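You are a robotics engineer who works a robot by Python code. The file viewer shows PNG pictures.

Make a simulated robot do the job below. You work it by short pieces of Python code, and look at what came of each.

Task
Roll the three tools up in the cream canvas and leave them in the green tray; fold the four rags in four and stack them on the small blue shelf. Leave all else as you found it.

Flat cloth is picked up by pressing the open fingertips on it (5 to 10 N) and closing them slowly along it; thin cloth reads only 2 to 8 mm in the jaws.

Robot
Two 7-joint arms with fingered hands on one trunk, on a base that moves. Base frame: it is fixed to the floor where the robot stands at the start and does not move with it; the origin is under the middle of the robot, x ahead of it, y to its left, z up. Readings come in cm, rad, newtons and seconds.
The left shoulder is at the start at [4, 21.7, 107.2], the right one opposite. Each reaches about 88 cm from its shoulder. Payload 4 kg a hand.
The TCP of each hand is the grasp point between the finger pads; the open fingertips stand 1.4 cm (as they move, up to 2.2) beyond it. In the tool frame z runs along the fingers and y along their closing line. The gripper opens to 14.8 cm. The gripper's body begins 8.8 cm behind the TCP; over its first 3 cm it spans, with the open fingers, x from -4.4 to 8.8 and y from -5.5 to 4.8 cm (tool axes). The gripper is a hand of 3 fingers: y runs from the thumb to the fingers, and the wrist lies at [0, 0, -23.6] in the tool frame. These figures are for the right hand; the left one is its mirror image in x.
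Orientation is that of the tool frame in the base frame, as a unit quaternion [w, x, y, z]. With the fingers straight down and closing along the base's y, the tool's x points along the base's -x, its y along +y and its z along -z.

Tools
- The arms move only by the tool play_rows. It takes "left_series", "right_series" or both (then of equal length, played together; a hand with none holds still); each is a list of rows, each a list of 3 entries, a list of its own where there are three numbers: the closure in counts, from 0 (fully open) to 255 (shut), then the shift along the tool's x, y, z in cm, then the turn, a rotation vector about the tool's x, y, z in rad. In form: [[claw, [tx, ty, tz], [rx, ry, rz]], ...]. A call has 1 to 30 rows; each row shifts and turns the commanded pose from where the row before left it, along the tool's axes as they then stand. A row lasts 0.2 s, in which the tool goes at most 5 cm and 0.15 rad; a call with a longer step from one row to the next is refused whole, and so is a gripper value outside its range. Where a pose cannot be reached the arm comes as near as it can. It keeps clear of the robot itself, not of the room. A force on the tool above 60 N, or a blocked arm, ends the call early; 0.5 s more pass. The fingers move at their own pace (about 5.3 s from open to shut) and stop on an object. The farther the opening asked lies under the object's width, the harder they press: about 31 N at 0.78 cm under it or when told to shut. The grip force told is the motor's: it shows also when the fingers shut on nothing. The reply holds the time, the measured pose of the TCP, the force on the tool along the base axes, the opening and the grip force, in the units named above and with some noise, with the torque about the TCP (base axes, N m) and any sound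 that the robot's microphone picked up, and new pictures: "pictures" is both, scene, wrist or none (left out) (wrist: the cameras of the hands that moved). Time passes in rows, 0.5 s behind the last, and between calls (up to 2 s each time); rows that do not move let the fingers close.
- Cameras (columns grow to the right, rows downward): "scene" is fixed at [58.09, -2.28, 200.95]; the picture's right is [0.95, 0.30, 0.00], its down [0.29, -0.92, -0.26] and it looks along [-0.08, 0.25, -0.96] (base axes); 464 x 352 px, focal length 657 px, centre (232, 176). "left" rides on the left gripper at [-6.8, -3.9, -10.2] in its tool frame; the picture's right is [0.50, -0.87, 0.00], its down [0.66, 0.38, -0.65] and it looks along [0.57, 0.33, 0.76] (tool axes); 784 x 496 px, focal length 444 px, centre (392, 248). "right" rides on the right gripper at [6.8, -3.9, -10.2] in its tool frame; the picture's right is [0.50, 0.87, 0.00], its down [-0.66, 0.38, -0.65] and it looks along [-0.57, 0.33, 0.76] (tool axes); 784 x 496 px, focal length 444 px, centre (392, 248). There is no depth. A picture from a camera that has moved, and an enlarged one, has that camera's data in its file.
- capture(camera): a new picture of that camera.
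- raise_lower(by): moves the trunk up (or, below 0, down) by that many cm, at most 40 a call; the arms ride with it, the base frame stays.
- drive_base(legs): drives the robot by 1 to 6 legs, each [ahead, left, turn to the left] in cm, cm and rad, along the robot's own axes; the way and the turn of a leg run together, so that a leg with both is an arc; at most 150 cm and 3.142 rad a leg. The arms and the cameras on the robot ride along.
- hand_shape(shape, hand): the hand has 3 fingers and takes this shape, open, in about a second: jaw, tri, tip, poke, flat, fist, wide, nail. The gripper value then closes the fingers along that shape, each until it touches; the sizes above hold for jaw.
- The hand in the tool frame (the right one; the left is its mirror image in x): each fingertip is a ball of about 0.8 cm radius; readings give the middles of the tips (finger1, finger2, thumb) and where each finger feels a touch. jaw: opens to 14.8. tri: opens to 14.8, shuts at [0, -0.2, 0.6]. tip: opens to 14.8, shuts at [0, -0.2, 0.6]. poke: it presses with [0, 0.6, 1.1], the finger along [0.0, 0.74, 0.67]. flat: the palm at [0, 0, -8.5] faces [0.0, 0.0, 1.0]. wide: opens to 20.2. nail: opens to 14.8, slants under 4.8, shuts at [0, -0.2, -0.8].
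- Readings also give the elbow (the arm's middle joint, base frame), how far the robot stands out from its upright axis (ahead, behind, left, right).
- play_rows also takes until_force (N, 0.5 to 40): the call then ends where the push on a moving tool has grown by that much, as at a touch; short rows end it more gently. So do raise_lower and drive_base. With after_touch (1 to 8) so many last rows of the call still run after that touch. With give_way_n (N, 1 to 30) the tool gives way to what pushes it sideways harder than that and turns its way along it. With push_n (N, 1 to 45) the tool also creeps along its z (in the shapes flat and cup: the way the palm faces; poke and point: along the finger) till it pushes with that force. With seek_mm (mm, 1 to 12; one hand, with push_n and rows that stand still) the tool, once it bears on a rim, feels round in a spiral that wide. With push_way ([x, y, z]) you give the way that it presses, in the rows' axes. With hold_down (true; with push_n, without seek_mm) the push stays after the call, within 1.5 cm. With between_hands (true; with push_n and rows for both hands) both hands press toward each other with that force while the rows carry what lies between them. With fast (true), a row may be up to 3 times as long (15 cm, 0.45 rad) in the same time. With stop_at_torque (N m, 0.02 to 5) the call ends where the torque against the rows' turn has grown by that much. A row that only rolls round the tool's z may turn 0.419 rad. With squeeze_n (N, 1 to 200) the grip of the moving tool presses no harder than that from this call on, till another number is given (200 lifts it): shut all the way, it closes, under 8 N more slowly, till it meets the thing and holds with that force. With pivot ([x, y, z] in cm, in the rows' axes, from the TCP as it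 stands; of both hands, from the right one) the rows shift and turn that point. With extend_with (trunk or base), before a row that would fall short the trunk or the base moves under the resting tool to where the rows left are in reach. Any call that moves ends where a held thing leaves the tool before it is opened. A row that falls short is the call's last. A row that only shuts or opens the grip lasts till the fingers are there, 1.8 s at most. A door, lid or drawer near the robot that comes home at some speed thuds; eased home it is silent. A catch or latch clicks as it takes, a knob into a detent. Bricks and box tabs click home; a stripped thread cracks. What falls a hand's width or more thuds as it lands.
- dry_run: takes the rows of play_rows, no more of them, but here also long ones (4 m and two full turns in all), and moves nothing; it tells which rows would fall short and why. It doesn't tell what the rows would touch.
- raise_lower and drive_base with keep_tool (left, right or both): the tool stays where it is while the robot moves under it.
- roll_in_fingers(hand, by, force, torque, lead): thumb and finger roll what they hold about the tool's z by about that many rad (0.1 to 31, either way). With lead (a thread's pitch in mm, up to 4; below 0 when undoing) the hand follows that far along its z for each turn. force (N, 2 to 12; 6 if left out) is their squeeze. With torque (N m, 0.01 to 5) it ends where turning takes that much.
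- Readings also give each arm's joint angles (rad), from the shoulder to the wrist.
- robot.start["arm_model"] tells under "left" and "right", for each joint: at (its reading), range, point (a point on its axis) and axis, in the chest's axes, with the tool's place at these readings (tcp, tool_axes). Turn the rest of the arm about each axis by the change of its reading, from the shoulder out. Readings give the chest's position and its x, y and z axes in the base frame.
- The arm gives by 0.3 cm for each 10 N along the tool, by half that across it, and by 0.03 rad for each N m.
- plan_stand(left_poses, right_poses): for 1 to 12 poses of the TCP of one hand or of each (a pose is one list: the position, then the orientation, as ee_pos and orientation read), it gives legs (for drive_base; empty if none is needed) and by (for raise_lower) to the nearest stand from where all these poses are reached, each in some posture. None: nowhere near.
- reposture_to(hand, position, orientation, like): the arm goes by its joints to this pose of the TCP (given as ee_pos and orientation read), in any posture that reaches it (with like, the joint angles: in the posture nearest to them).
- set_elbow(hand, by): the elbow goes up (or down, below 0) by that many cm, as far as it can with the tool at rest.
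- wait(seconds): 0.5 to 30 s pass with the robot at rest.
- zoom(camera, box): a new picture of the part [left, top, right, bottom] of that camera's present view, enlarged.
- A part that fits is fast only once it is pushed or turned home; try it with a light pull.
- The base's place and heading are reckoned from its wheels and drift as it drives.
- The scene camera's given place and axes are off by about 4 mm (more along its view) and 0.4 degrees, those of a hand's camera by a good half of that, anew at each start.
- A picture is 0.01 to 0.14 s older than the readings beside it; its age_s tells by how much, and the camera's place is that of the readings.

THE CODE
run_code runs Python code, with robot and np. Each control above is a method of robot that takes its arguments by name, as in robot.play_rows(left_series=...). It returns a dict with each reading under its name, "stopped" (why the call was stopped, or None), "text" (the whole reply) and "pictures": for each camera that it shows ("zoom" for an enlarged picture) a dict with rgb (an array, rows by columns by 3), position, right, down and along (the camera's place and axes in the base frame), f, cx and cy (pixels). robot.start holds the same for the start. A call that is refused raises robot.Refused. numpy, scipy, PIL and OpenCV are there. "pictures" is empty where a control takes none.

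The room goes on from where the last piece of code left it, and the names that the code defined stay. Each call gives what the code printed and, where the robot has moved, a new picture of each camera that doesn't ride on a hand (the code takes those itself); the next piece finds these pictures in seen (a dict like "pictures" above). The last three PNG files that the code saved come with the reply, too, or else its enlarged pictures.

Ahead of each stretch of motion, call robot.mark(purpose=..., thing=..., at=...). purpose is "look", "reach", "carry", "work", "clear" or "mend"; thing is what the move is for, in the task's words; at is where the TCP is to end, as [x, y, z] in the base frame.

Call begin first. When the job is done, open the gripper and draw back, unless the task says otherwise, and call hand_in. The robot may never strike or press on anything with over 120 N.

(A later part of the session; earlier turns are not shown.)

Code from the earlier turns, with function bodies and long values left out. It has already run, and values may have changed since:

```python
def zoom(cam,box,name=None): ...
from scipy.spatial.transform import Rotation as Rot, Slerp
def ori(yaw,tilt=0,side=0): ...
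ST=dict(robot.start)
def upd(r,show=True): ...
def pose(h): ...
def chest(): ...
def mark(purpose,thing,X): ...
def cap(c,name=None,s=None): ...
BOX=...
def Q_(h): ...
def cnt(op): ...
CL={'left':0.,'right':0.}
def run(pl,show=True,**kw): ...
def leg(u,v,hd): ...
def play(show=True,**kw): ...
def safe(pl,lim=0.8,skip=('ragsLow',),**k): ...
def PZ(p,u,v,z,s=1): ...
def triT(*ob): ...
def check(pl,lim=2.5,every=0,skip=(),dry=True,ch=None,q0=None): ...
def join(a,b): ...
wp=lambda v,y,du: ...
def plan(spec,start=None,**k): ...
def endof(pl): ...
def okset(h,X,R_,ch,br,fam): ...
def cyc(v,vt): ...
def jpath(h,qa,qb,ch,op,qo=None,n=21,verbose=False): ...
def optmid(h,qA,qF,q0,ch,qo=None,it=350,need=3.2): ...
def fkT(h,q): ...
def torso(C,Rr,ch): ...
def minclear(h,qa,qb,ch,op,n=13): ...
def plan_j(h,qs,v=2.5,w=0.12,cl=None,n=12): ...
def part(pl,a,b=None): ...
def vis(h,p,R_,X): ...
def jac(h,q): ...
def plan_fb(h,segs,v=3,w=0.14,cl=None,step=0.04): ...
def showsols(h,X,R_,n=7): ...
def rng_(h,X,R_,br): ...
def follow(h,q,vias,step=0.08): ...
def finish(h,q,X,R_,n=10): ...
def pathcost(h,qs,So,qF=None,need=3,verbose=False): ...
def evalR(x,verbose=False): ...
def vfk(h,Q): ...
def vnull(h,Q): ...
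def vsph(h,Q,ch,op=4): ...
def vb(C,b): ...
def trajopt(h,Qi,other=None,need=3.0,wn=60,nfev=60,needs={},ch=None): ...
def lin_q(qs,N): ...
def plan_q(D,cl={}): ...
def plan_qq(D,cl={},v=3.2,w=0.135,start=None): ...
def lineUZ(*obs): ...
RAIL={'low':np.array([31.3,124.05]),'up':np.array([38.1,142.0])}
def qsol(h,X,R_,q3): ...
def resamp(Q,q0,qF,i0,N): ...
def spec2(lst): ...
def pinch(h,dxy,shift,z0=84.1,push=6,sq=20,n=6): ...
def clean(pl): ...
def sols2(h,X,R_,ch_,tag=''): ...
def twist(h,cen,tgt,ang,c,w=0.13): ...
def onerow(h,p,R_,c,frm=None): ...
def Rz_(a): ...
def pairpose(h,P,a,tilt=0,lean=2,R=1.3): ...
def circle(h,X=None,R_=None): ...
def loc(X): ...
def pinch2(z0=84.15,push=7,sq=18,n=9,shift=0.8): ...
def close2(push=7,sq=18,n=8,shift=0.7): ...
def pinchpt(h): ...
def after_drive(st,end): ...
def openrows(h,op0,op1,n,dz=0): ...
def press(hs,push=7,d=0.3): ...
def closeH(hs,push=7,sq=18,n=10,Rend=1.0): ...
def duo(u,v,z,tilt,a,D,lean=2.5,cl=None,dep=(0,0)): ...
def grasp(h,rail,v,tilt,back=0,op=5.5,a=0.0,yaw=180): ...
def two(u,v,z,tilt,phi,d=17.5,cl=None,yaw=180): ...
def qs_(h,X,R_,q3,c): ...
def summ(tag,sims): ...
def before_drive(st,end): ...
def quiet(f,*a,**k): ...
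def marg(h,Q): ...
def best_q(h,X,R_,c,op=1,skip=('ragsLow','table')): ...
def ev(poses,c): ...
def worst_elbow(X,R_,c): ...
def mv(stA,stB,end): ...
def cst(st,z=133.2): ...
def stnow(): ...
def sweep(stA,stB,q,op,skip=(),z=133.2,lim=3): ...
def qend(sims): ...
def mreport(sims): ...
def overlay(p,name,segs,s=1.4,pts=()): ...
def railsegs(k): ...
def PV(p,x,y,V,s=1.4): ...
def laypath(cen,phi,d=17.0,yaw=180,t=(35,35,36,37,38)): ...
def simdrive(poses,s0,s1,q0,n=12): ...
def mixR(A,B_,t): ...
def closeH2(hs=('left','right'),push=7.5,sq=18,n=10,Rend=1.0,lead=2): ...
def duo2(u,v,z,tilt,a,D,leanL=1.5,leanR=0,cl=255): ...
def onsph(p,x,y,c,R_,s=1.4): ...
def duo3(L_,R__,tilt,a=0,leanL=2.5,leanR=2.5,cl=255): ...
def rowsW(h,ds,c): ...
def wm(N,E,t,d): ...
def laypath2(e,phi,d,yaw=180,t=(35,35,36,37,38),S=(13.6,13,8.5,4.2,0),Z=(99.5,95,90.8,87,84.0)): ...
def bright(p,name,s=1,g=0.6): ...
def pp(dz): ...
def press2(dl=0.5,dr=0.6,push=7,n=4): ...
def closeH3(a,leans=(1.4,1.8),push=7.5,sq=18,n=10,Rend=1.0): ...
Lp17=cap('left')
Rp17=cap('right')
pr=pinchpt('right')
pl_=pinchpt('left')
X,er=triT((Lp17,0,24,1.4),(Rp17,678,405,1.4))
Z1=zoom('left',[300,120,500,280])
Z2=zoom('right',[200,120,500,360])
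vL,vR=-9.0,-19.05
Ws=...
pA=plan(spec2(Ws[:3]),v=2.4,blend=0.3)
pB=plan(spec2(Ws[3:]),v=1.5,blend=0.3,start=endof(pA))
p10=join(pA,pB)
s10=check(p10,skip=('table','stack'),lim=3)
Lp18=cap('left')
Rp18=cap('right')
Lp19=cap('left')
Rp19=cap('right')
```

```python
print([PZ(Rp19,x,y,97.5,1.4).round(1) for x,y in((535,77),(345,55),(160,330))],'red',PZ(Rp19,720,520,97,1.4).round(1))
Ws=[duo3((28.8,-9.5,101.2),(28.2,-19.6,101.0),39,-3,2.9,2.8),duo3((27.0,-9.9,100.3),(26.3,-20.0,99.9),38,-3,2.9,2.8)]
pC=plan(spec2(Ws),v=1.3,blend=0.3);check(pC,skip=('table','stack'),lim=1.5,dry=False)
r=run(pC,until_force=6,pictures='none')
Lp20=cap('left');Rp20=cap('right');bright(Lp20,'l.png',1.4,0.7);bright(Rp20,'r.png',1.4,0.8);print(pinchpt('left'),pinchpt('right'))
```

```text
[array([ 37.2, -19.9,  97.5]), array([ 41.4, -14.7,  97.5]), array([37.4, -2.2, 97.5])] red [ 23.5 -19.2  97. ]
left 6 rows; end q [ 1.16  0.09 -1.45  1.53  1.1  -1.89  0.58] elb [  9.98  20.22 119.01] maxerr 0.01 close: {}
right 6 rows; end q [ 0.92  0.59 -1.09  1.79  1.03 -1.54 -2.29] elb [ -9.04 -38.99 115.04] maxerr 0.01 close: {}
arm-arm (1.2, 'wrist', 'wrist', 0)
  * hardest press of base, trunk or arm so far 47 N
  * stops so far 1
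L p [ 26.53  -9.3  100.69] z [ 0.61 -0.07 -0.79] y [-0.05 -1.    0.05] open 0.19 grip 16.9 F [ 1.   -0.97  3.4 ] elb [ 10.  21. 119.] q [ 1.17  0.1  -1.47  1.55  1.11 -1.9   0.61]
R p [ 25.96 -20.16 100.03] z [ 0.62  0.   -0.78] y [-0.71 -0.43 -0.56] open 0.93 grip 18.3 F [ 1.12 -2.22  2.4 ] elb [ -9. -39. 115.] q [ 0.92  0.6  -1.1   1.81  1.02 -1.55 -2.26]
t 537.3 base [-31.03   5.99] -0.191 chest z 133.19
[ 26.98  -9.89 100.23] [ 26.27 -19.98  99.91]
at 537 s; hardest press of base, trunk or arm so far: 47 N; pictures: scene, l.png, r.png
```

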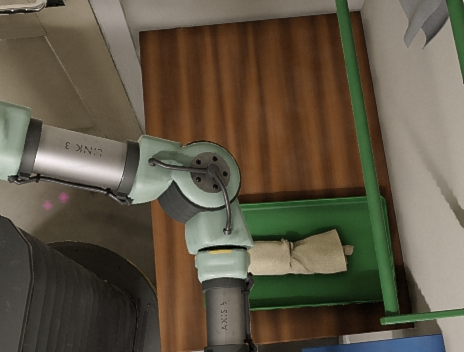

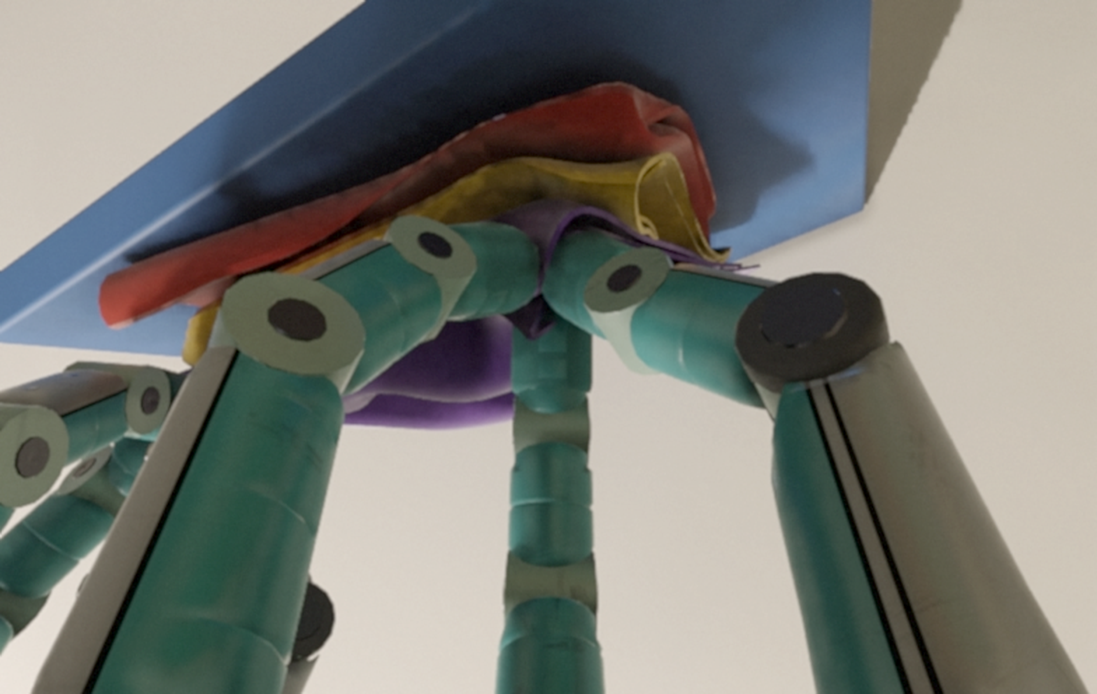

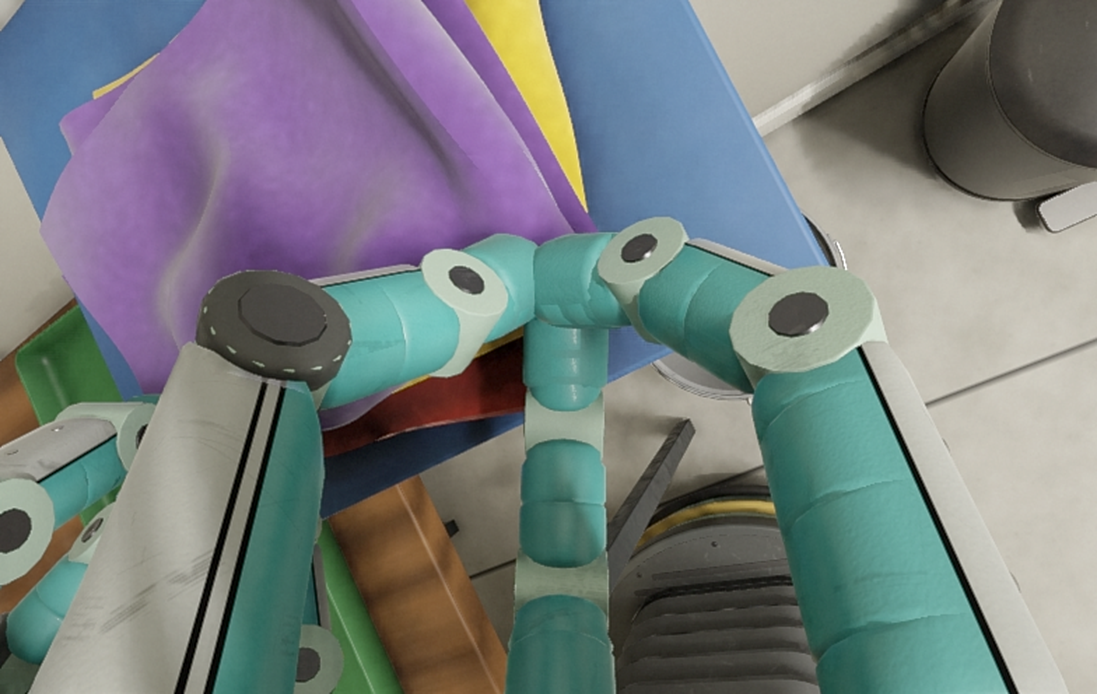

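```python
c=int(cnt(2.8));P={h:pose(h) for h in('left','right')}
ds=[(-0.1,0,0.35),(-0.1,0,0.35),(0,0,0),(-0.7,0,0.3),(-1.3,0,0.8),(-1.4,0,1.8),(-0.8,0,3.2),(-0.3,0,3.8),(0,0,3.8),(0,0,2)]
mark('clear','purple rag',P['left'][0]+np.sum(ds,0))
r=play(left_series=rowsW('left',ds,c),right_series=rowsW('right',ds,c),pictures='none')
Lp21=cap('left');Rp21=cap('right');bright(Lp21,'l.png',1.4,0.8);bright(Rp21,'r.png',1.4,0.9)
```

```text
* hardest press of base, trunk or arm so far 47 N
  * stops so far 1
L p [ 21.81  -9.24 117.1 ] z [ 0.61 -0.07 -0.79] y [-0.05 -1.    0.05] open 2.94 grip 0.2 F [-0.06 -1.17  1.7 ] elb [ 13.  20. 130.] q [ 1.48  0.08 -1.38  1.8   1.71 -2.35  0.99]
R p [ 21.32 -20.17 116.45] z [ 0.62  0.   -0.78] y [-0.71 -0.43 -0.56] open 2.7 grip 0.1 F [ 0.94 -2.14  1.7 ] elb [ -7. -42. 125.] q [ 1.24  0.69 -1.06  2.1   1.55 -1.99 -1.93]
t 539.9 base [-31.03   5.99] -0.191 chest z 133.27
at 540 s; hardest press of base, trunk or arm so far: 47 N; pictures: scene, l.png, r.png
```

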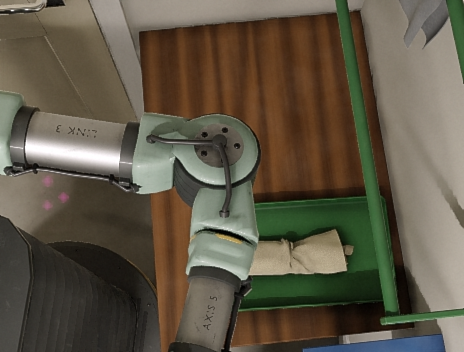

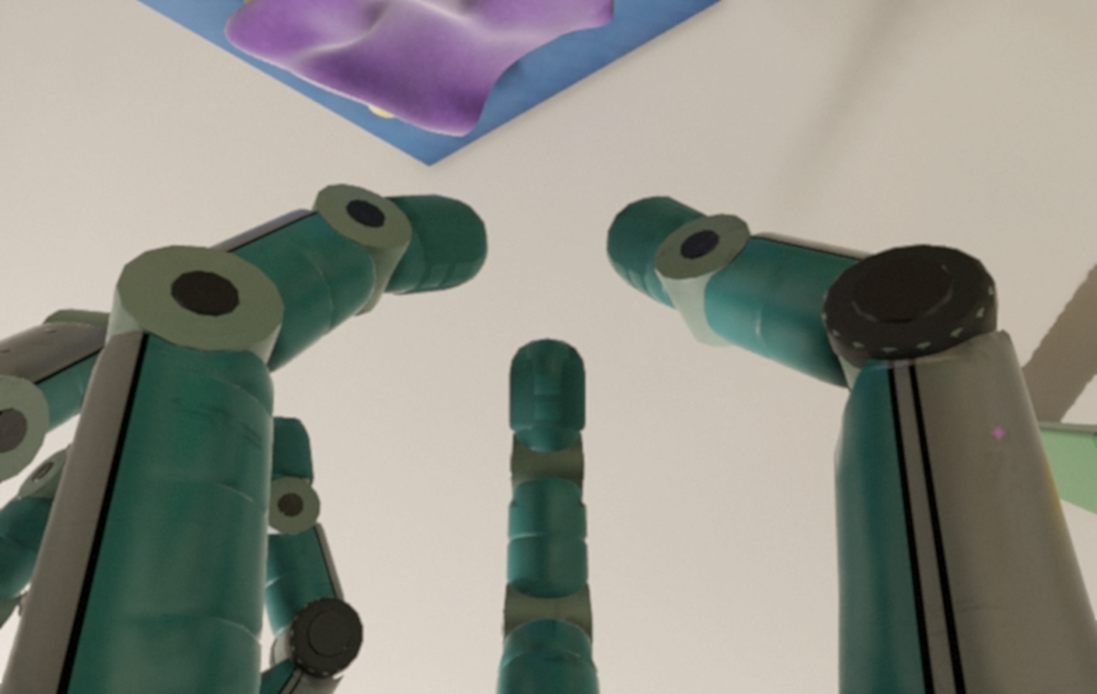

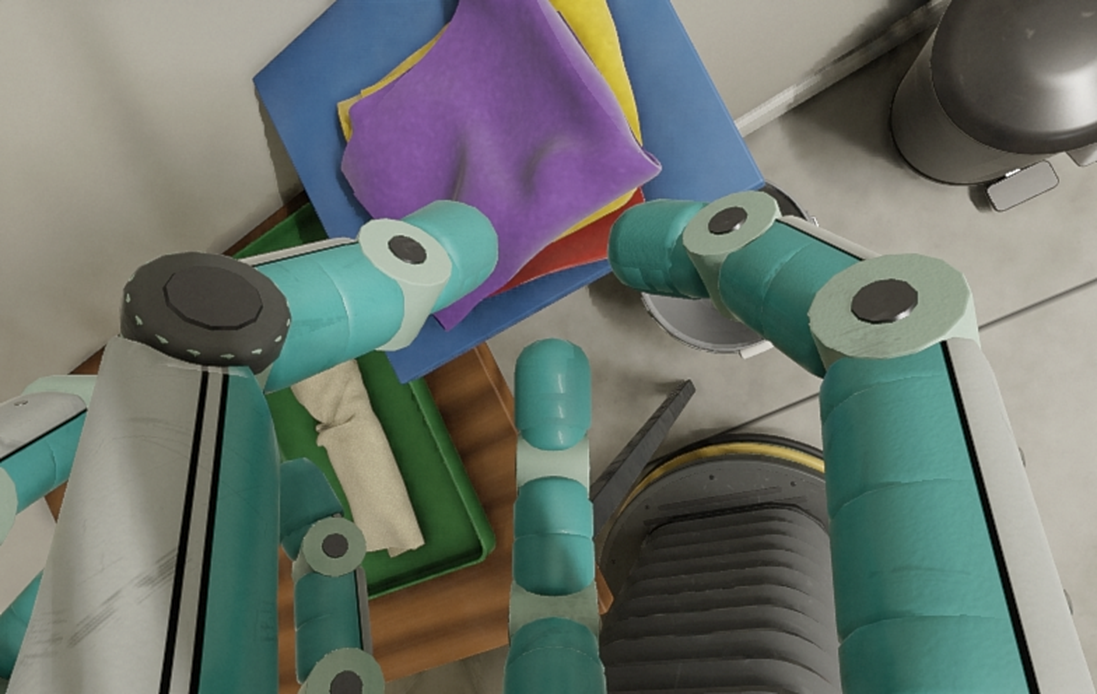

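```python
print('front right',triT((Rp21,661,168,1.4),(Lp21,226,36,1.4)),'far left',triT((Rp21,350,106,1.4),(Lp21,612,22,1.4)))
print([PZ(Rp21,x,y,98.5,1.4).round(1) for x,y in((661,168),(445,330),(372,215),(341,165),(350,106),(440,35),(460,0),(550,0))])
print('far right',[PZ(Lp21,468,134,z,1.4).round(1) for z in(97,98.5,100)])
Z1=zoom('right',[220,0,500,260]);bright(Z1,'z1.png',1.4,0.9);Z2=zoom('left',[140,0,460,130]);bright(Z2,'z2.png',1.3,0.9)
```

```text
front right (array([ 26.52, -21.8 ,  98.81]), [0.03, 0.03]) far left (array([38.57, -8.39, 98.61]), [0.03, 0.03])
[array([ 26.6, -21.8,  98.5]), array([25. , -7.6, 98.5]), array([32.8, -6.6, 98.5]), array([36.2, -6.2, 98.5]), array([38.6, -8.4, 98.5]), array([ 38.5, -14.9,  98.5]), array([ 39.3, -16.7,  98.5]), array([ 36.4, -20.7,  98.5])]
far right [array([ 42.8, -19.9,  97. ]), array([ 40.8, -19. ,  98.5]), array([ 38.7, -18. , 100. ])]
at 540 s; hardest press of base, trunk or arm so far: 47 N; pictures: z1.png, z2.png
```

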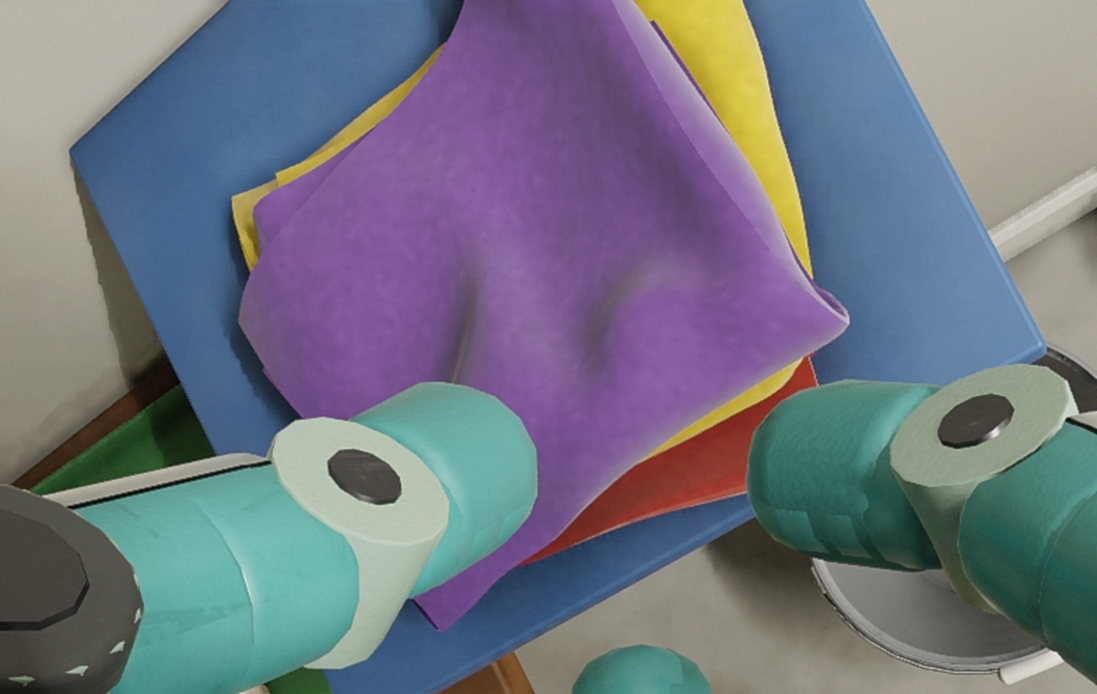

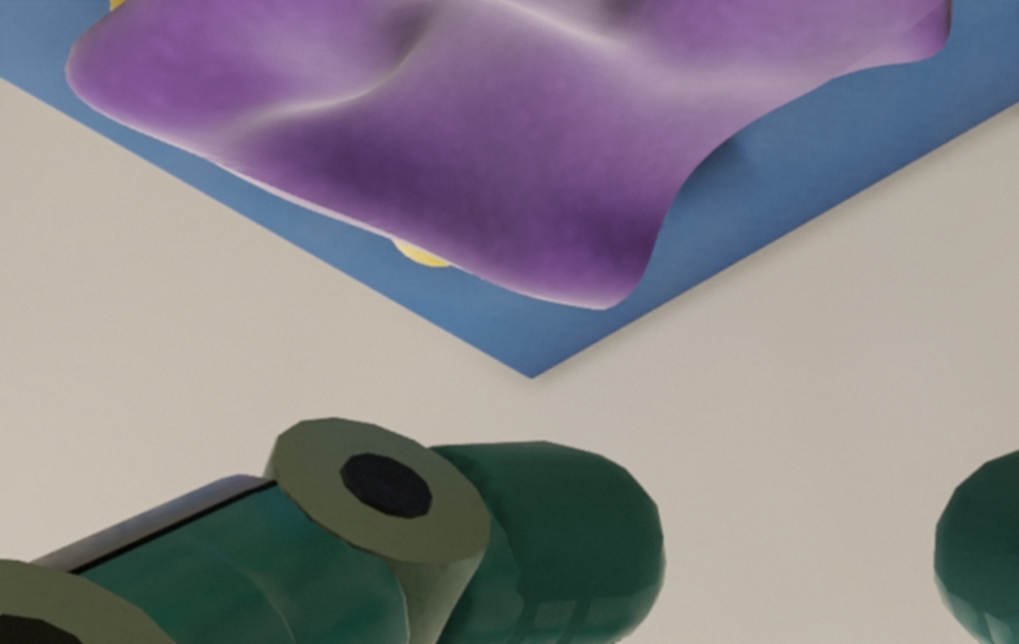

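```python
BOX['stack']=([23.5,-22,95],[42,-5,101])
YW={'left':240,'right':120}
def graspG(h,v,tilt,back=0,off=0.6,a=0.2,side=0):
    R0=ori(0,tilt,side);c=np.array([RAIL['up'][0],v,RAIL['up'][1]])
    return c-(0.58+a+back)*R0[:,2]+off*R0[:,1],ori(YW[h],tilt,side)
def twoG(u,v,z,tilt,phi,d,cl=255,side=0):
    o={};M=Rz_(phi);R0=M@ori(0,tilt,side)
    for h,s in(('left',1),('right',-1)): o[h]=(np.array([u,v,z])+M@np.array([0,s*d/2,0])-0.58*R0[:,2]+0.5*R0[:,1],M@ori(YW[h],tilt,side),cl)
    return o
print(ori(0,55,6)[:,2],ori(240,55,6)[:,2])
DG=18.0
for stG in((-31,7,0.42),(-31,5,0.45)):
  c=cst(stG)
  for tl,sd in((56,6),(60,8)):
    G={'left':(*graspG('left',52.2,tl,side=sd),255),'right':(*graspG('right',34.0,tl,side=sd),255)}
    for q3 in(-0.5,-1.3,-2.1):
        try: q0={'left':qs_('left',*G['left'][:2],q3,c),'right':qs_('right',*G['right'][:2],-1.3,c)}
        except Exception as ex: print(stG,tl,'no ik');break
        W=[twoG(31,39,143,55,3,DG,side=5),twoG(24.5,33,138,50,12,DG,side=2),twoG(20,28,125,44,28,DG),twoG(14,27,109,36,55,DG)]
        pl=plan(spec2(W),start=G);print('==',stG,tl,q3,q0['left'].round(2),q0['right'].round(2))
        sims=check(pl,dry=False,ch=c,q0=q0,skip=('ragsUp',),lim=3);mreport(sims)
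```

```text
[ 0.82  0.06 -0.57] [ 0.82  0.06 -0.57]
== (-31, 7, 0.42) 56 -0.5 [ 1.72  0.09 -0.5   0.58  1.14 -1.47 -1.9 ] [ 1.89 -0.08 -1.3   0.8   1.33 -1.9  -0.27]
left 17 rows; end q [ 1.59  0.23 -1.76  2.18  2.05 -2.45  1.32] elb [ -5.18  48.08 133.74] maxerr 0.02 close: {'wallL': ('cam', 1.3, 0), 'bracketLU': ('fing', 2.6, 0)}
right 17 rows; end q [ 1.02  0.56 -1.    2.07  1.43 -1.85 -0.82] elb [ 14.67 -15.19 118.  ] maxerr 0.01 close: {}
arm-arm (6.1, 'wrist', 'wrist', 13)
    left min margin 0.28 joint 6 row 10
    right min margin 0.32 joint 2 row 0
== (-31, 7, 0.42) 56 -1.3 [ 1.87  0.21 -1.3   0.58  1.75 -1.2  -1.86] [ 1.89 -0.08 -1.3   0.8   1.33 -1.9  -0.27]
left 17 rows; end q [ 1.93  0.1  -2.13  2.18  1.81 -1.79  1.1 ] elb [ -4.74  43.38 144.99] maxerr 0.02 close: {'wallL': ('elbow', -0.6, 6), 'bracketLU': ('fing', 2.6, 0)}
right 17 rows; end q [ 1.02  0.56 -1.    2.07  1.43 -1.85 -0.82] elb [ 14.67 -15.19 118.  ] maxerr 0.01 close: {}
arm-arm (6.1, 'wrist', 'wrist', 13)
    left min margin 0.33 joint 4 row 16
    right min margin 0.32 joint 2 row 0
== (-31, 7, 0.42) 56 -2.1 [ 2.07  0.19 -2.1   0.58  2.46 -0.91 -2.03] [ 1.89 -0.08 -1.3   0.8   1.33 -1.9  -0.27]
left 17 rows; end q [ 2.31 -0.27 -2.55  2.18  1.61 -0.98  1.  ] elb [ -6.54  29.   155.03] maxerr 0.02 close: {'wallL': ('cam', 1.3, 0), 'bracketLU': ('fing', 2.6, 0)}
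right 17 rows; end q [ 1.02  0.56 -1.    2.07  1.43 -1.85 -0.82] elb [ 14.67 -15.19 118.  ] maxerr 0.01 close: {}
arm-arm (6.1, 'wrist', 'wrist', 13)
    left min margin 0.02 joint 3 row 5
    right min margin 0.32 joint 2 row 0
== (-31, 7, 0.42) 60 -0.5 [ 1.63  0.13 -0.5   0.77  1.12 -1.46 -1.86] [ 1.85 -0.04 -1.3   0.92  1.26 -1.92 -0.17]
left 17 rows; end q [ 1.59  0.23 -1.76  2.18  2.05 -2.45  1.32] elb [ -5.17  48.08 133.76] maxerr 0.01 close: {'wallL': ('cam', 1.3, 0), 'bracketLU': ('fing', 2.6, 0)}
right 17 rows; end q [ 0.99  0.54 -0.95  2.07  1.44 -1.89 -0.83] elb [ 14.25 -14.78 117.03] maxerr 0.0 close: {}
arm-arm (6.1, 'wrist', 'wrist', 13)
    left min margin 0.28 joint 6 row 10
    right min margin 0.36 joint 2 row 0
== (-31, 7, 0.42) 60 -1.3 [ 1.83  0.29 -1.3   0.77  1.64 -1.11 -1.78] [ 1.85 -0.04 -1.3   0.92  1.26 -1.92 -0.17]
left 17 rows; end q [ 1.92  0.1  -2.11  2.18  1.81 -1.82  1.11] elb [ -4.73  43.71 144.52] maxerr 0.01 close: {'wallL': ('elbow', -0.7, 6), 'bracketLU': ('fing', 2.6, 0)}
right 17 rows; end q [ 0.99  0.54 -0.95  2.07  1.44 -1.89 -0.83] elb [ 14.25 -14.78 117.03] maxerr 0.0 close: {}
arm-arm (6.1, 'wrist', 'wrist', 13)
    left min margin 0.33 joint 4 row 16
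    right min margin 0.36 joint 2 row 0
== (-31, 7, 0.42) 60 -2.1 [ 2.09  0.26 -2.1   0.77  2.28 -0.74 -1.95] [ 1.85 -0.04 -1.3   0.92  1.26 -1.92 -0.17]
left 17 rows; end q [ 2.31 -0.27 -2.55  2.18  1.61 -0.98  1.  ] elb [ -6.54  29.   155.03] maxerr 0.02 close: {'wallL': ('cam', 1.3, 0), 'bracketLU': ('fing', 2.6, 0)}
right 17 rows; end q [ 0.99  0.54 -0.95  2.07  1.44 -1.89 -0.83] elb [ 14.25 -14.78 117.03] maxerr 0.0 close: {}
arm-arm (6.1, 'wrist', 'wrist', 13)
    left min margin 0.02 joint 3 row 6
    right min margin 0.36 joint 2 row 0
(-31, 5, 0.45) 56 no ik
== (-31, 5, 0.45) 60 -0.5 [ 1.69  0.09 -0.5   0.59  1.13 -1.36 -1.99] [ 1.86 -0.07 -1.3   0.84  1.23 -1.89 -0.2 ]
left 17 rows; end q [ 1.55  0.27 -1.72  2.17  2.02 -2.48  1.25] elb [ -7.19  47.92 132.45] maxerr 0.01 close: {'wallL': ('cam', 1.3, 0), 'bracketLU': ('fing', 2.6, 0)}
right 17 rows; end q [ 0.98  0.51 -0.92  2.05  1.43 -1.94 -0.81] elb [ 14.62 -14.46 116.4 ] maxerr 0.0 close: {}
arm-arm (6.1, 'wrist', 'wrist', 13)
    left min margin 0.29 joint 6 row 11
    right min margin 0.33 joint 2 row 0
== (-31, 5, 0.45) 60 -1.3 [ 1.85  0.22 -1.3   0.59  1.73 -1.08 -1.95] [ 1.86 -0.07 -1.3   0.84  1.23 -1.89 -0.2 ]
left 17 rows; end q [ 1.92  0.13 -2.12  2.17  1.77 -1.78  1.04] elb [ -6.34  43.36 144.59] maxerr 0.01 close: {'wallL': ('elbow', 1.1, 6), 'bracketLU': ('fing', 2.6, 0)}
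right 17 rows; end q [ 0.98  0.51 -0.92  2.05  1.43 -1.94 -0.81] elb [ 14.62 -14.46 116.4 ] maxerr 0.0 close: {}
arm-arm (6.1, 'wrist', 'wrist', 13)
    left min margin 0.34 joint 4 row 16
    right min margin 0.33 joint 2 row 0
== (-31, 5, 0.45) 60 -2.1 [ 2.04  0.19 -2.1   0.59  2.45 -0.8  -2.13] [ 1.86 -0.07 -1.3   0.84  1.23 -1.89 -0.2 ]
left 17 rows; end q [ 2.29 -0.22 -2.55  2.17  1.58 -1.01  0.96] elb [ -7.12  29.72 154.67] maxerr 0.02 close: {'wallL': ('cam', 1.3, 0), 'bracketLU': ('fing', 2.6, 0)}
right 17 rows; end q [ 0.98  0.51 -0.92  2.05  1.43 -1.94 -0.81] elb [ 14.62 -14.46 116.4 ] maxerr 0.0 close: {}
arm-arm (6.1, 'wrist', 'wrist', 13)
    left min margin 0.02 joint 3 row 5
    right min margin 0.33 joint 2 row 0
at 540 s; hardest press of base, trunk or arm so far: 47 N; pictures: none, as the robot has not moved
```

```python
stG=(-31,7,0.42);tl,sd=58,7
N={h:(*pose(h),CL[h]) for h in('left','right')}
E0={'left':(*graspG('left',51.9,tl,back=5,side=sd),cnt(4.4)),'right':(*graspG('right',33.8,tl,back=5,side=sd),cnt(4.4))}
G={'left':(*graspG('left',52.2,tl,side=sd),cnt(4)),'right':(*graspG('right',34.0,tl,side=sd),cnt(4))}
for cen,tt,ph in(((20,34,144),58,0),((21,33,141),62,-8),((22,32,142),62,-14)):
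    Pp=twoG(*cen,tt,ph,DG,cnt(4.4),side=5)
    B=mv(stG,stnow(),Pp);print('=====',{h:B[h][0].round(1) for h in B})
    Wm=wm(N,B,0.5,{'left':(-2.5,1,0),'right':(0,-1,0)})
    p1=plan(spec2([Wm,B]));s1=check(p1,dry=False,lim=3);mreport(s1)
    sweep(stnow(),stG,qend(s1),4.4,lim=4)
    p2=plan(spec2([E0,G]),start=Pp);s2=check(p2,dry=False,ch=cst(stG),q0=qend(s1),skip=('ragsUp',),lim=4);mreport(s2)
```

```text
===== {'left': array([ 31.2,   6.3, 144.7]), 'right': array([ 20.8,  -8.5, 144.7])}
left 17 rows; end q [ 1.52  0.42 -0.59  1.79  1.71 -2.22 -0.84] elb [ 12.73  32.84 134.31] maxerr 0.02 close: {}
right 17 rows; end q [ 2.25  0.16 -1.6   1.75  2.15 -2.36  0.68] elb [ -3.98 -24.69 156.09] maxerr 0.01 close: {}
arm-arm (1.4, 'wrist', 'wrist', 0)
    left min margin 0.47 joint 4 row 9
    right min margin 0.33 joint 4 row 6
sweep {('left', 'wallL'): ('elbow', 0.3, 1.0)}
left 8 rows; end q [ 1.66  0.11 -0.48  0.68  1.12 -1.48 -1.87] elb [ -4.22  45.4  139.57] maxerr 0.01 close: {'wallL': ('elbow', 0.2, 0), 'bracketLU': ('tip', 1.2, 8)}
right 8 rows; end q [ 1.88 -0.06 -1.33  0.86  1.32 -1.9  -0.21] elb [ 10.85   7.45 145.13] maxerr 0.0 close: {}
arm-arm (6.6, 'wrist', 'wrist', 0)
    left min margin 0.51 joint 2 row 8
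    right min margin 0.34 joint 2 row 8
===== {'left': array([ 32.4,   4.1, 141.7]), 'right': array([ 20.1,  -9. , 141.7])}
left 18 rows; end q [ 1.43  0.48 -0.63  1.81  1.57 -1.86 -1.13] elb [ 12.24  34.86 131.15] maxerr 0.02 close: {}
right 18 rows; end q [ 2.28  0.09 -1.75  1.78  2.22 -2.42  0.94] elb [ -3.81 -21.98 156.71] maxerr 0.01 close: {}
arm-arm (1.4, 'wrist', 'wrist', 0)
    left min margin 0.45 joint 4 row 10
    right min margin 0.28 joint 4 row 7
sweep {('left', 'bracketUp'): ('tip', 3.8, 0.0), ('left', 'ragsUp'): ('tip', 3.1, 0.58), ('left', 'wallL'): ('elbow', -1.1, 1.0)}
left 8 rows; end q [ 1.69  0.15 -0.62  0.68  1.22 -1.43 -1.84] elb [ -4.79  46.2  140.14] maxerr 0.01 close: {'wallL': ('elbow', -1.1, 0), 'bracketLU': ('tip', 1.2, 8)}
right 8 rows; end q [ 1.86 -0.07 -1.27  0.86  1.27 -1.93 -0.22] elb [ 10.94   7.69 144.48] maxerr 0.01 close: {}
arm-arm (6.6, 'wrist', 'wrist', 2)
    left min margin 0.55 joint 2 row 8
    right min margin 0.34 joint 2 row 8
===== {'left': array([ 33.3,   2.1, 142.7]), 'right': array([ 19.7,  -9.7, 142.7])}
left 19 rows; end q [ 1.45  0.43 -0.61  1.69  1.61 -1.79 -1.3 ] elb [ 12.62  33.34 131.84] maxerr 0.02 close: {'bracketUp': ('tip', 1.3, 18)}
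right 19 rows; end q [ 2.34  0.05 -1.82  1.7   2.3  -2.41  0.96] elb [ -4.9  -20.22 158.28] maxerr 0.01 close: {}
arm-arm (1.4, 'wrist', 'wrist', 0)
    left min margin 0.48 joint 4 row 9
    right min margin 0.27 joint 4 row 7
sweep {('left', 'bracketUp'): ('tip', 1.4, 0.0), ('left', 'ragsUp'): ('tip', 2.2, 0.62), ('left', 'wallL'): ('elbow', -0.1, 1.0)}
left 8 rows; end q [ 1.69  0.15 -0.64  0.68  1.23 -1.43 -1.84] elb [ -4.85  46.29 140.22] maxerr 0.01 close: {'wallL': ('elbow', -0.1, 0), 'bracketLU': ('tip', 1.2, 8)}
right 8 rows; end q [ 1.86 -0.06 -1.29  0.86  1.29 -1.92 -0.21] elb [ 10.91   7.6  144.71] maxerr 0.01 close: {}
arm-arm (6.5, 'wrist', 'wrist', 2)
    left min margin 0.55 joint 2 row 8
    right min margin 0.34 joint 2 row 8
at 540 s; hardest press of base, trunk or arm so far: 47 N; pictures: none, as the robot has not moved
```

```python
for stG in((-31,7,0.42),(-31,5.5,0.44)):
 for cen,tt,ph in(((26,22,145),56,5),((26,24,145),56,-3)):
    Pp=twoG(*cen,tt,ph,DG,cnt(4.4),side=3)
    B=mv(stG,stnow(),Pp);print('=====',stG,{h:B[h][0].round(1) for h in B})
    Wm=wm(N,B,0.5,{'left':(-2,0,0),'right':(0,-1,0)})
    p1=plan(spec2([Wm,B]));s1=check(p1,dry=False,lim=3);mreport(s1)
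    sweep(stnow(),stG,qend(s1),4.4,lim=5)
    W2=twoG(30.5,36,146,58,0,DG,cnt(4.4),side=6)
    p2=plan(spec2([W2,E0,G]),start=Pp);s2=check(p2,dry=False,ch=cst(stG),q0=qend(s1),skip=('ragsUp',),lim=5);mreport(s2);summ('',{'left':s2['left']})
    print([worst_elbow(p2['left']['ps'][i],p2['left']['Rs'][i],cst(stG)).get('wallL') for i in range(0,len(p2['left']['ps']),2)])
```

```text
===== (-31, 7, 0.42) {'left': array([ 28.6,  -6.6, 145.7]), 'right': array([ 19.6, -22.2, 145.7])}
left 16 rows; end q [ 1.66  0.13 -0.77  1.62  1.61 -2.3  -0.54] elb [ 12.71  21.81 138.67] maxerr 0.02 close: {}
right 16 rows; end q [ 2.13  0.55 -1.42  1.92  2.06 -2.37  0.35] elb [ -7.59 -37.88 150.92] maxerr 0.01 close: {}
arm-arm (1.4, 'wrist', 'wrist', 0)
    left min margin 0.46 joint 6 row 8
    right min margin 0.33 joint 4 row 7
sweep {('left', 'bracketUp'): ('tip', 4.9, 0.17)}
left 9 rows; end q [ 1.67  0.12 -0.52  0.68  1.15 -1.47 -1.86] elb [ -4.4   45.66 139.73] maxerr 0.01 close: {'wallL': ('cam', 1.3, 9), 'bracketLU': ('tip', 1.2, 9)}
right 9 rows; end q [ 1.88 -0.06 -1.32  0.86  1.31 -1.9  -0.21] elb [ 10.86   7.48 145.04] maxerr 0.0 close: {}
arm-arm (6.6, 'wrist', 'wrist', 4)
    left min margin 0.52 joint 2 row 9
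    right min margin 0.34 joint 2 row 9
     left qmin [ 1.6  0.1 -0.8  0.7  1.1 -2.3 -1.9] qmax [ 1.7  0.2 -0.5  1.6  1.6 -1.5 -0.5] elb v max 48.5 at [ -6.  49. 137.]
[('elbow', 5.5, -1.4), ('elbow', 3.4, -1.3), ('elbow', 1.7, -1.3), ('elbow', 1.7, -1.4), ('cam', 1.4, -2.2)]
===== (-31, 7, 0.42) {'left': array([ 30.8,  -5.6, 145.7]), 'right': array([ 19.7, -19.8, 145.7])}
left 17 rows; end q [ 1.62  0.17 -0.7   1.56  1.58 -2.12 -0.85] elb [ 13.04  23.68 137.47] maxerr 0.02 close: {}
right 17 rows; end q [ 2.23  0.43 -1.58  1.84  2.16 -2.4   0.55] elb [ -7.04 -33.66 154.46] maxerr 0.01 close: {}
arm-arm (1.4, 'wrist', 'wrist', 0)
    left min margin 0.48 joint 2 row 0
    right min margin 0.32 joint 4 row 7
sweep {('left', 'bracketUp'): ('tip', 3.4, 0.12)}
left 9 rows; end q [ 1.68  0.13 -0.56  0.68  1.18 -1.45 -1.85] elb [ -4.54  45.87 139.88] maxerr 0.01 close: {'wallL': ('cam', 1.3, 9), 'bracketLU': ('tip', 1.2, 9)}
right 9 rows; end q [ 1.88 -0.06 -1.32  0.86  1.31 -1.9  -0.21] elb [ 10.86   7.48 145.04] maxerr 0.0 close: {}
arm-arm (6.6, 'wrist', 'wrist', 3)
    left min margin 0.53 joint 2 row 9
    right min margin 0.34 joint 2 row 9
     left qmin [ 1.6  0.1 -0.7  0.7  1.2 -2.1 -1.9] qmax [ 1.7  0.2 -0.5  1.6  1.6 -1.5 -0.8] elb v max 49.0 at [ -6.  49. 137.]
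[('elbow', 3.3, -1.3), ('elbow', 2.3, -1.3), ('elbow', 1.5, -1.4), ('elbow', 1.8, -1.4), ('cam', 1.3, -1.6)]
===== (-31, 5.5, 0.44) {'left': array([ 29.2,  -6.6, 145.7]), 'right': array([ 19.9, -22. , 145.7])}
left 17 rows; end q [ 1.65  0.13 -0.76  1.6   1.59 -2.26 -0.61] elb [ 12.76  22.01 138.47] maxerr 0.02 close: {}
right 17 rows; end q [ 2.13  0.53 -1.44  1.9   2.06 -2.38  0.37] elb [ -7.32 -37.33 151.22] maxerr 0.02 close: {}
arm-arm (1.4, 'wrist', 'wrist', 0)
    left min margin 0.47 joint 6 row 8
    right min margin 0.33 joint 4 row 7
sweep {('left', 'bracketUp'): ('tip', 4.4, 0.17)}
left 9 rows; end q [ 1.72  0.09 -0.53  0.54  1.16 -1.39 -1.97] elb [ -4.97  43.61 141.42] maxerr 0.02 close: {'wallL': ('cam', 1.3, 9), 'bracketLU': ('tip', 1.2, 9)}
right 9 rows; end q [ 1.88 -0.09 -1.33  0.79  1.3  -1.87 -0.23] elb [ 10.24   7.61 145.18] maxerr 0.01 close: {}
arm-arm (6.6, 'wrist', 'wrist', 4)
    left min margin 0.49 joint 2 row 9
    right min margin 0.31 joint 2 row 9
     left qmin [ 1.6  0.1 -0.8  0.5  1.2 -2.3 -2. ] qmax [ 1.7  0.2 -0.5  1.6  1.6 -1.4 -0.6] elb v max 47.3 at [ -6.  47. 137.]
[('elbow', 6.3, -1.3), ('elbow', 4.5, -1.4), ('elbow', 3.1, -1.4), ('elbow', 3.4, -1.4), ('cam', 1.4, -2.2)]
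===== (-31, 5.5, 0.44) {'left': array([ 31.4,  -5.7, 145.7]), 'right': array([ 20. , -19.6, 145.7])}
left 17 rows; end q [ 1.62  0.18 -0.7   1.54  1.57 -2.08 -0.91] elb [ 13.05  23.8  137.42] maxerr 0.02 close: {}
right 17 rows; end q [ 2.23  0.41 -1.59  1.81  2.16 -2.41  0.56] elb [ -6.76 -33.03 154.64] maxerr 0.01 close: {}
arm-arm (1.4, 'wrist', 'wrist', 0)
    left min margin 0.48 joint 2 row 0
    right min margin 0.32 joint 4 row 7
sweep {('left', 'bracketUp'): ('tip', 3.1, 0.08), ('left', 'ragsUp'): ('tip', 4.8, 0.83)}
left 9 rows; end q [ 1.72  0.1  -0.56  0.54  1.19 -1.38 -1.97] elb [ -5.07  43.75 141.52] maxerr 0.02 close: {'wallL': ('cam', 1.3, 9), 'bracketLU': ('tip', 1.2, 9)}
right 9 rows; end q [ 1.88 -0.09 -1.33  0.79  1.3  -1.87 -0.23] elb [ 10.24   7.61 145.19] maxerr 0.01 close: {}
arm-arm (6.6, 'wrist', 'wrist', 3)
    left min margin 0.5 joint 2 row 9
    right min margin 0.31 joint 2 row 9
     left qmin [ 1.6  0.1 -0.7  0.5  1.2 -2.1 -2. ] qmax [ 1.7  0.2 -0.6  1.5  1.6 -1.4 -0.9] elb v max 47.8 at [ -7.  48. 137.]
[('elbow', 4.4, -1.3), ('elbow', 3.5, -1.4), ('elbow', 2.9, -1.4), ('elbow', 3.5, -1.4), ('cam', 1.3, -1.5)]
at 540 s; hardest press of base, trunk or arm so far: 47 N; pictures: none, as the robot has not moved
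```

```python
def Rvirt(tilt,lean):
    R0=ori(0,tilt)
    for s in(1,-1):
        R1=R0@Rot.from_rotvec([0,s*np.radians(lean),0]).as_matrix()
        if R1[1,2]*lean>=0: return R1
def ROLL(h): return ori(0,0).T@ori(YW[h],0)
def graspG(h,v,tilt,back=0,off=0.55,a=0.2,lean=0):
    R0=Rvirt(tilt,lean);c=np.array([RAIL['up'][0],v,RAIL['up'][1]])
    return c-(0.58+a+back)*R0[:,2]+off*R0[:,1],R0@ROLL(h)
def twoG(u,v,z,tilt,phi,d,cl=255,lean=0):
    o={};M=Rz_(phi);R0=M@Rvirt(tilt,lean)
    for h,s in(('left',1),('right',-1)): o[h]=(np.array([u,v,z])+M@np.array([0,s*d/2,0])-0.58*R0[:,2]+0.5*R0[:,1],R0@ROLL(h),cl)
    return o
stG=(-31,7,0.42);tl,ln=56,6
E0={'left':(*graspG('left',52.2,tl,back=5,lean=ln),cnt(4.4)),'right':(*graspG('right',34.0,tl,back=5,lean=ln),cnt(4.4))}
G={'left':(*graspG('left',52.2,tl,lean=ln),cnt(4)),'right':(*graspG('right',34.0,tl,lean=ln),cnt(4))}
Pp=twoG(26,22,145,56,5,DG,cnt(4.4),lean=3);B=mv(stG,stnow(),Pp)
Wm=wm(N,B,0.5,{'left':(-2,0,0),'right':(0,-1,0)});Wm={h:(*Wm[h][:2],cnt(4.4)) for h in Wm}
p1=plan(spec2([Wm,B]));ok=safe(p1,skip=());s1=quiet(check,p1,dry=False)
W2=twoG(30.5,36,146,57,0,DG,cnt(4.4),lean=5)
p2=plan(spec2([W2,E0,G]),start=Pp);s2=check(p2,dry=False,ch=cst(stG),q0=qend(s1),skip=('ragsUp',),lim=5);mreport(s2)
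if ok:
    mark('reach','grey rag',E0['left'][0])
    r=run(part(p1,0,3),show=False,pictures='none');RS3=cap('right','r.png')
    r=run(part(p1,3),pictures='none');sweep(stnow(),stG,{h:Q_(h) for h in('left','right')},4.4,lim=5)
```

```text
left 16 rows; end q [ 1.67  0.12 -0.79  1.62  1.62 -2.32 -0.48] elb [ 12.64  21.63 138.96] maxerr 0.02 close: {}
right 16 rows; end q [ 2.11  0.56 -1.39  1.93  2.04 -2.36  0.29] elb [ -7.59 -38.28 150.42] maxerr 0.01 close: {}
dry: ['every row is in reach']
arm-arm (1.4, 'wrist', 'wrist', 0)
SAFE
left 9 rows; end q [ 1.71  0.1  -0.56  0.63  1.13 -1.48 -1.74] elb [ -4.21  44.81 140.96] maxerr 0.01 close: {'wallL': ('cam', 2.1, 9), 'bracketLU': ('tip', 1.0, 9), 'wallB': ('tip', 4.8, 9)}
right 9 rows; end q [ 1.87 -0.05 -1.27  0.87  1.32 -1.89 -0.35] elb [ 11.23   6.99 144.89] maxerr 0.01 close: {'wallB': ('tip', 4.8, 9)}
arm-arm (6.6, 'wrist', 'wrist', 4)
    left min margin 0.5 joint 2 row 9
    right min margin 0.36 joint 2 row 9
  * hardest press of base, trunk or arm so far 47 N
  * stops so far 1
L p [ 28.49  -6.51 145.77] z [ 0.75 -0.36 -0.56] y [-0.64 -0.63 -0.44] open 4.46 grip 0.1 F [-0.52 -0.97  4.6 ] elb [ 12.  22. 140.] q [ 1.69  0.13 -0.81  1.64  1.64 -2.33 -0.44]
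R p [ 19.78 -22.13 145.78] z [ 0.74 -0.37 -0.56] y [ 0.16  0.91 -0.39] open 4.28 grip 0.0 F [ 1.29 -2.07  1.3 ] elb [ -8. -38. 151.] q [ 2.15  0.57 -1.42  1.93  2.05 -2.33  0.27]
t 544.4 base [-31.03   5.99] -0.191 chest z 133.18
sweep {}
at 544 s; hardest press of base, trunk or arm so far: 47 N; pictures: scene, r.png
```

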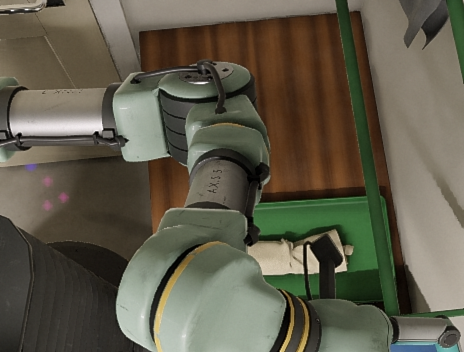

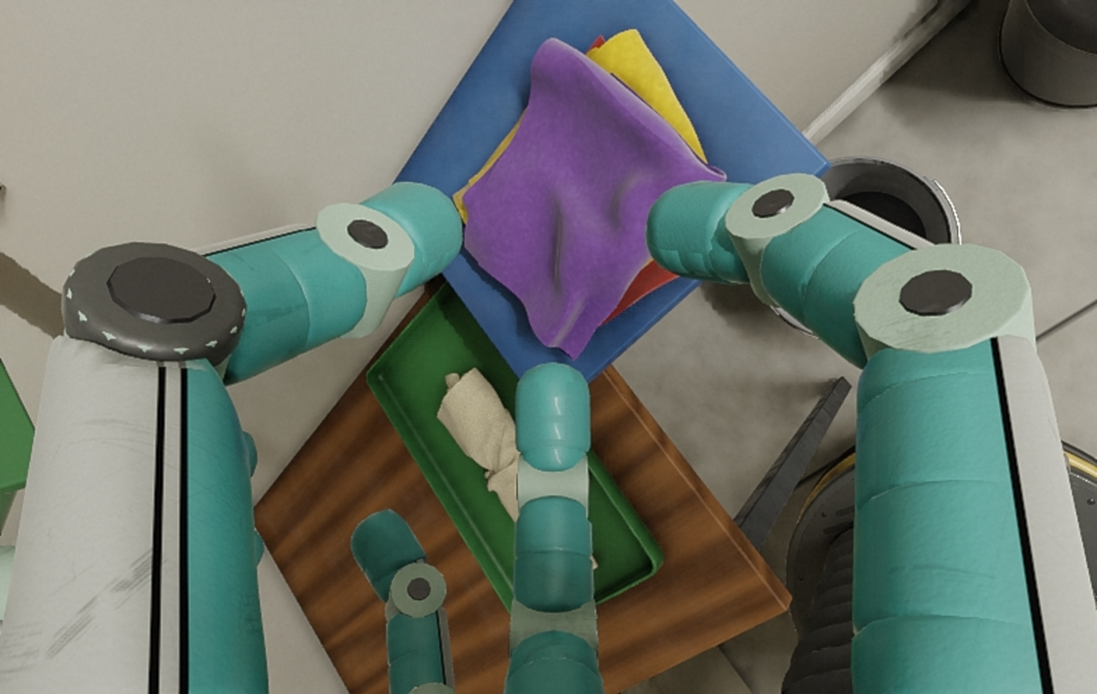

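```python
print('front-left',triT((RS3,572,358,1.4),(Rp21,445,330,1.4)),'far-right',triT((RS3,552,38,1.4),(Lp21,468,134,1.4)))
print('ridge1',triT((RS3,560,225,1.4),(Rp21,467,160,1.4)),'ridge2',triT((RS3,622,188,1.4),(Rp21,545,150,1.4)),'left corner',triT((RS3,465,245,1.4),(Rp21,341,165,1.4)))
print([PZ(RS3,x,y,99,1.4).round(1) for x,y in((572,358),(548,345),(520,295),(465,245),(462,195),(520,125),(532,55),(552,38),(727,175),(640,270))])
Lg=cap('left','l.png');Rg=cap('right','r.png')
```

```text
front-left (array([24.81, -8.35, 99.8 ]), [0.04, 0.04]) far-right (array([ 40.84, -19.32,  98.04]), [0.38, 0.38])
ridge1 (array([ 27.56, -17.27, 109.32]), [0.3, 0.3]) ridge2 (array([ 29.87, -17.55, 100.03]), [0.0, 0.0]) left corner (array([41.46, -0.14, 88.61]), [0.07, 0.07])
[array([25. , -7.9, 99. ]), array([26.7, -7.1, 99. ]), array([30.4, -7.7, 99. ]), array([35.7, -6.6, 99. ]), array([38.3, -8.7, 99. ]), array([ 38. , -14.9,  99. ]), array([ 40.2, -18.2,  99. ]), array([ 39.8, -19.8,  99. ]), array([ 26.5, -21.9,  99. ]), array([ 26., -15.,  99.])]
at 544 s; hardest press of base, trunk or arm so far: 47 N; pictures: l.png, r.png
```

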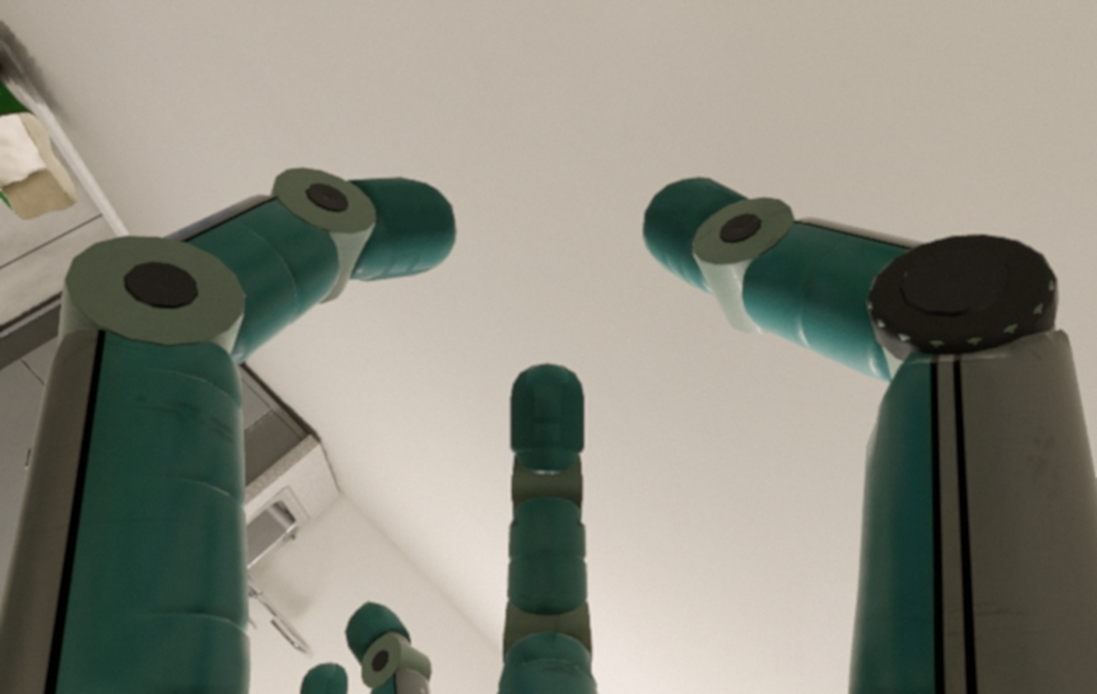

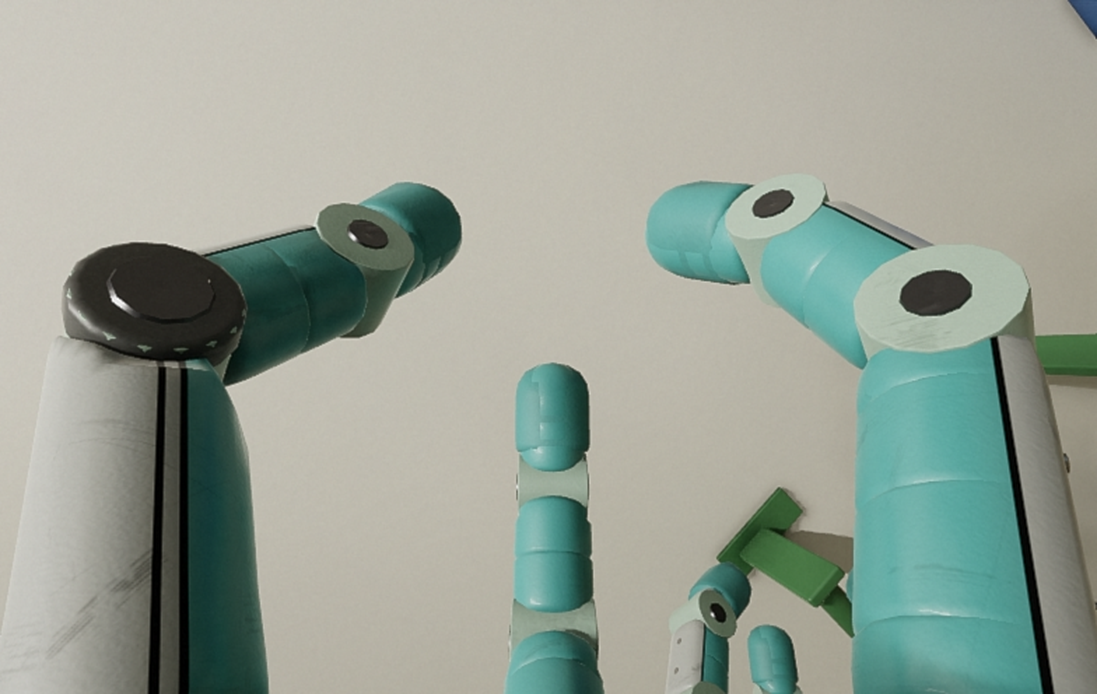

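```python
r=robot.drive_base(legs=[leg(*stG)]);upd(r)
Lg0=cap('left');Rg0=cap('right')
E0={'left':(*graspG('left',51.8,tl,back=5.5,lean=ln),cnt(4.4)),'right':(*graspG('right',33.8,tl,back=5.5,lean=ln),cnt(4.4))}
p2=plan(spec2([W2,E0]),v=3);s2=check(p2,lim=4);mreport(s2)
print([worst_elbow(p2['left']['ps'][i],p2['left']['Rs'][i],chest()).get('wallL') for i in range(0,len(p2['left']['ps']))])
for p,n in((Lg0,'l.png'),(Rg0,'r.png')): overlay(p,n,railsegs('low')+railsegs('up'),pts=[([RAIL['up'][0],v,142],'cyan') for v in(31,34,52.2,55.2,57)])
```

```text
* hardest press of base, trunk or arm so far 47 N
  * stops so far 1
L p [ 25.14  30.29 145.76] z [ 0.82  0.12 -0.55] y [-0.17 -0.88 -0.44] open 4.46 grip 0.2 F [ 0.44 -0.51  4.8 ] elb [ -4.  45. 140.] q [ 1.68  0.13 -0.81  1.64  1.64 -2.33 -0.44]
R p [ 26.76  12.53 145.78] z [ 0.82  0.11 -0.56] y [-0.38  0.84 -0.39] open 4.28 grip 0.2 F [ 2.63 -1.23  2.6 ] elb [ 13. -16. 151.] q [ 2.15  0.57 -1.42  1.93  2.05 -2.33  0.27]
t 546.6 base [-31.03   7.  ] 0.412 chest z 133.18
left 9 rows; end q [ 1.67  0.2  -0.55  0.94  1.25 -1.75 -1.51] elb [ -5.61  47.54 139.52] maxerr 0.01 close: {'ragsUp': ('tip', 1.7, 9), 'wallL': ('cam', 3.1, 9), 'bracketLU': ('tip', 3.9, 9)}
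right 9 rows; end q [ 1.95 -0.04 -1.3   0.99  1.49 -2.05 -0.2 ] elb [ 10.29   5.65 147.37] maxerr 0.01 close: {'ragsUp': ('tip', 1.7, 9)}
dry: ['every row is in reach']
arm-arm (6.2, 'wrist', 'wrist', 0)
    left min margin 0.52 joint 2 row 0
    right min margin 0.37 joint 2 row 9
[('elbow', 6.3, -1.4), ('elbow', 5.7, -1.3), ('elbow', 4.6, -1.4), ('elbow', 3.6, -1.4), ('elbow', 2.9, -1.4), ('elbow', 2.4, -1.4), ('elbow', 2.2, -1.4), ('elbow', 2.5, -1.4), ('elbow', 3.2, -1.4), ('cam', 2.9, -1.8)]
at 547 s; hardest press of base, trunk or arm so far: 47 N; pictures: scene, l.png, r.png
```

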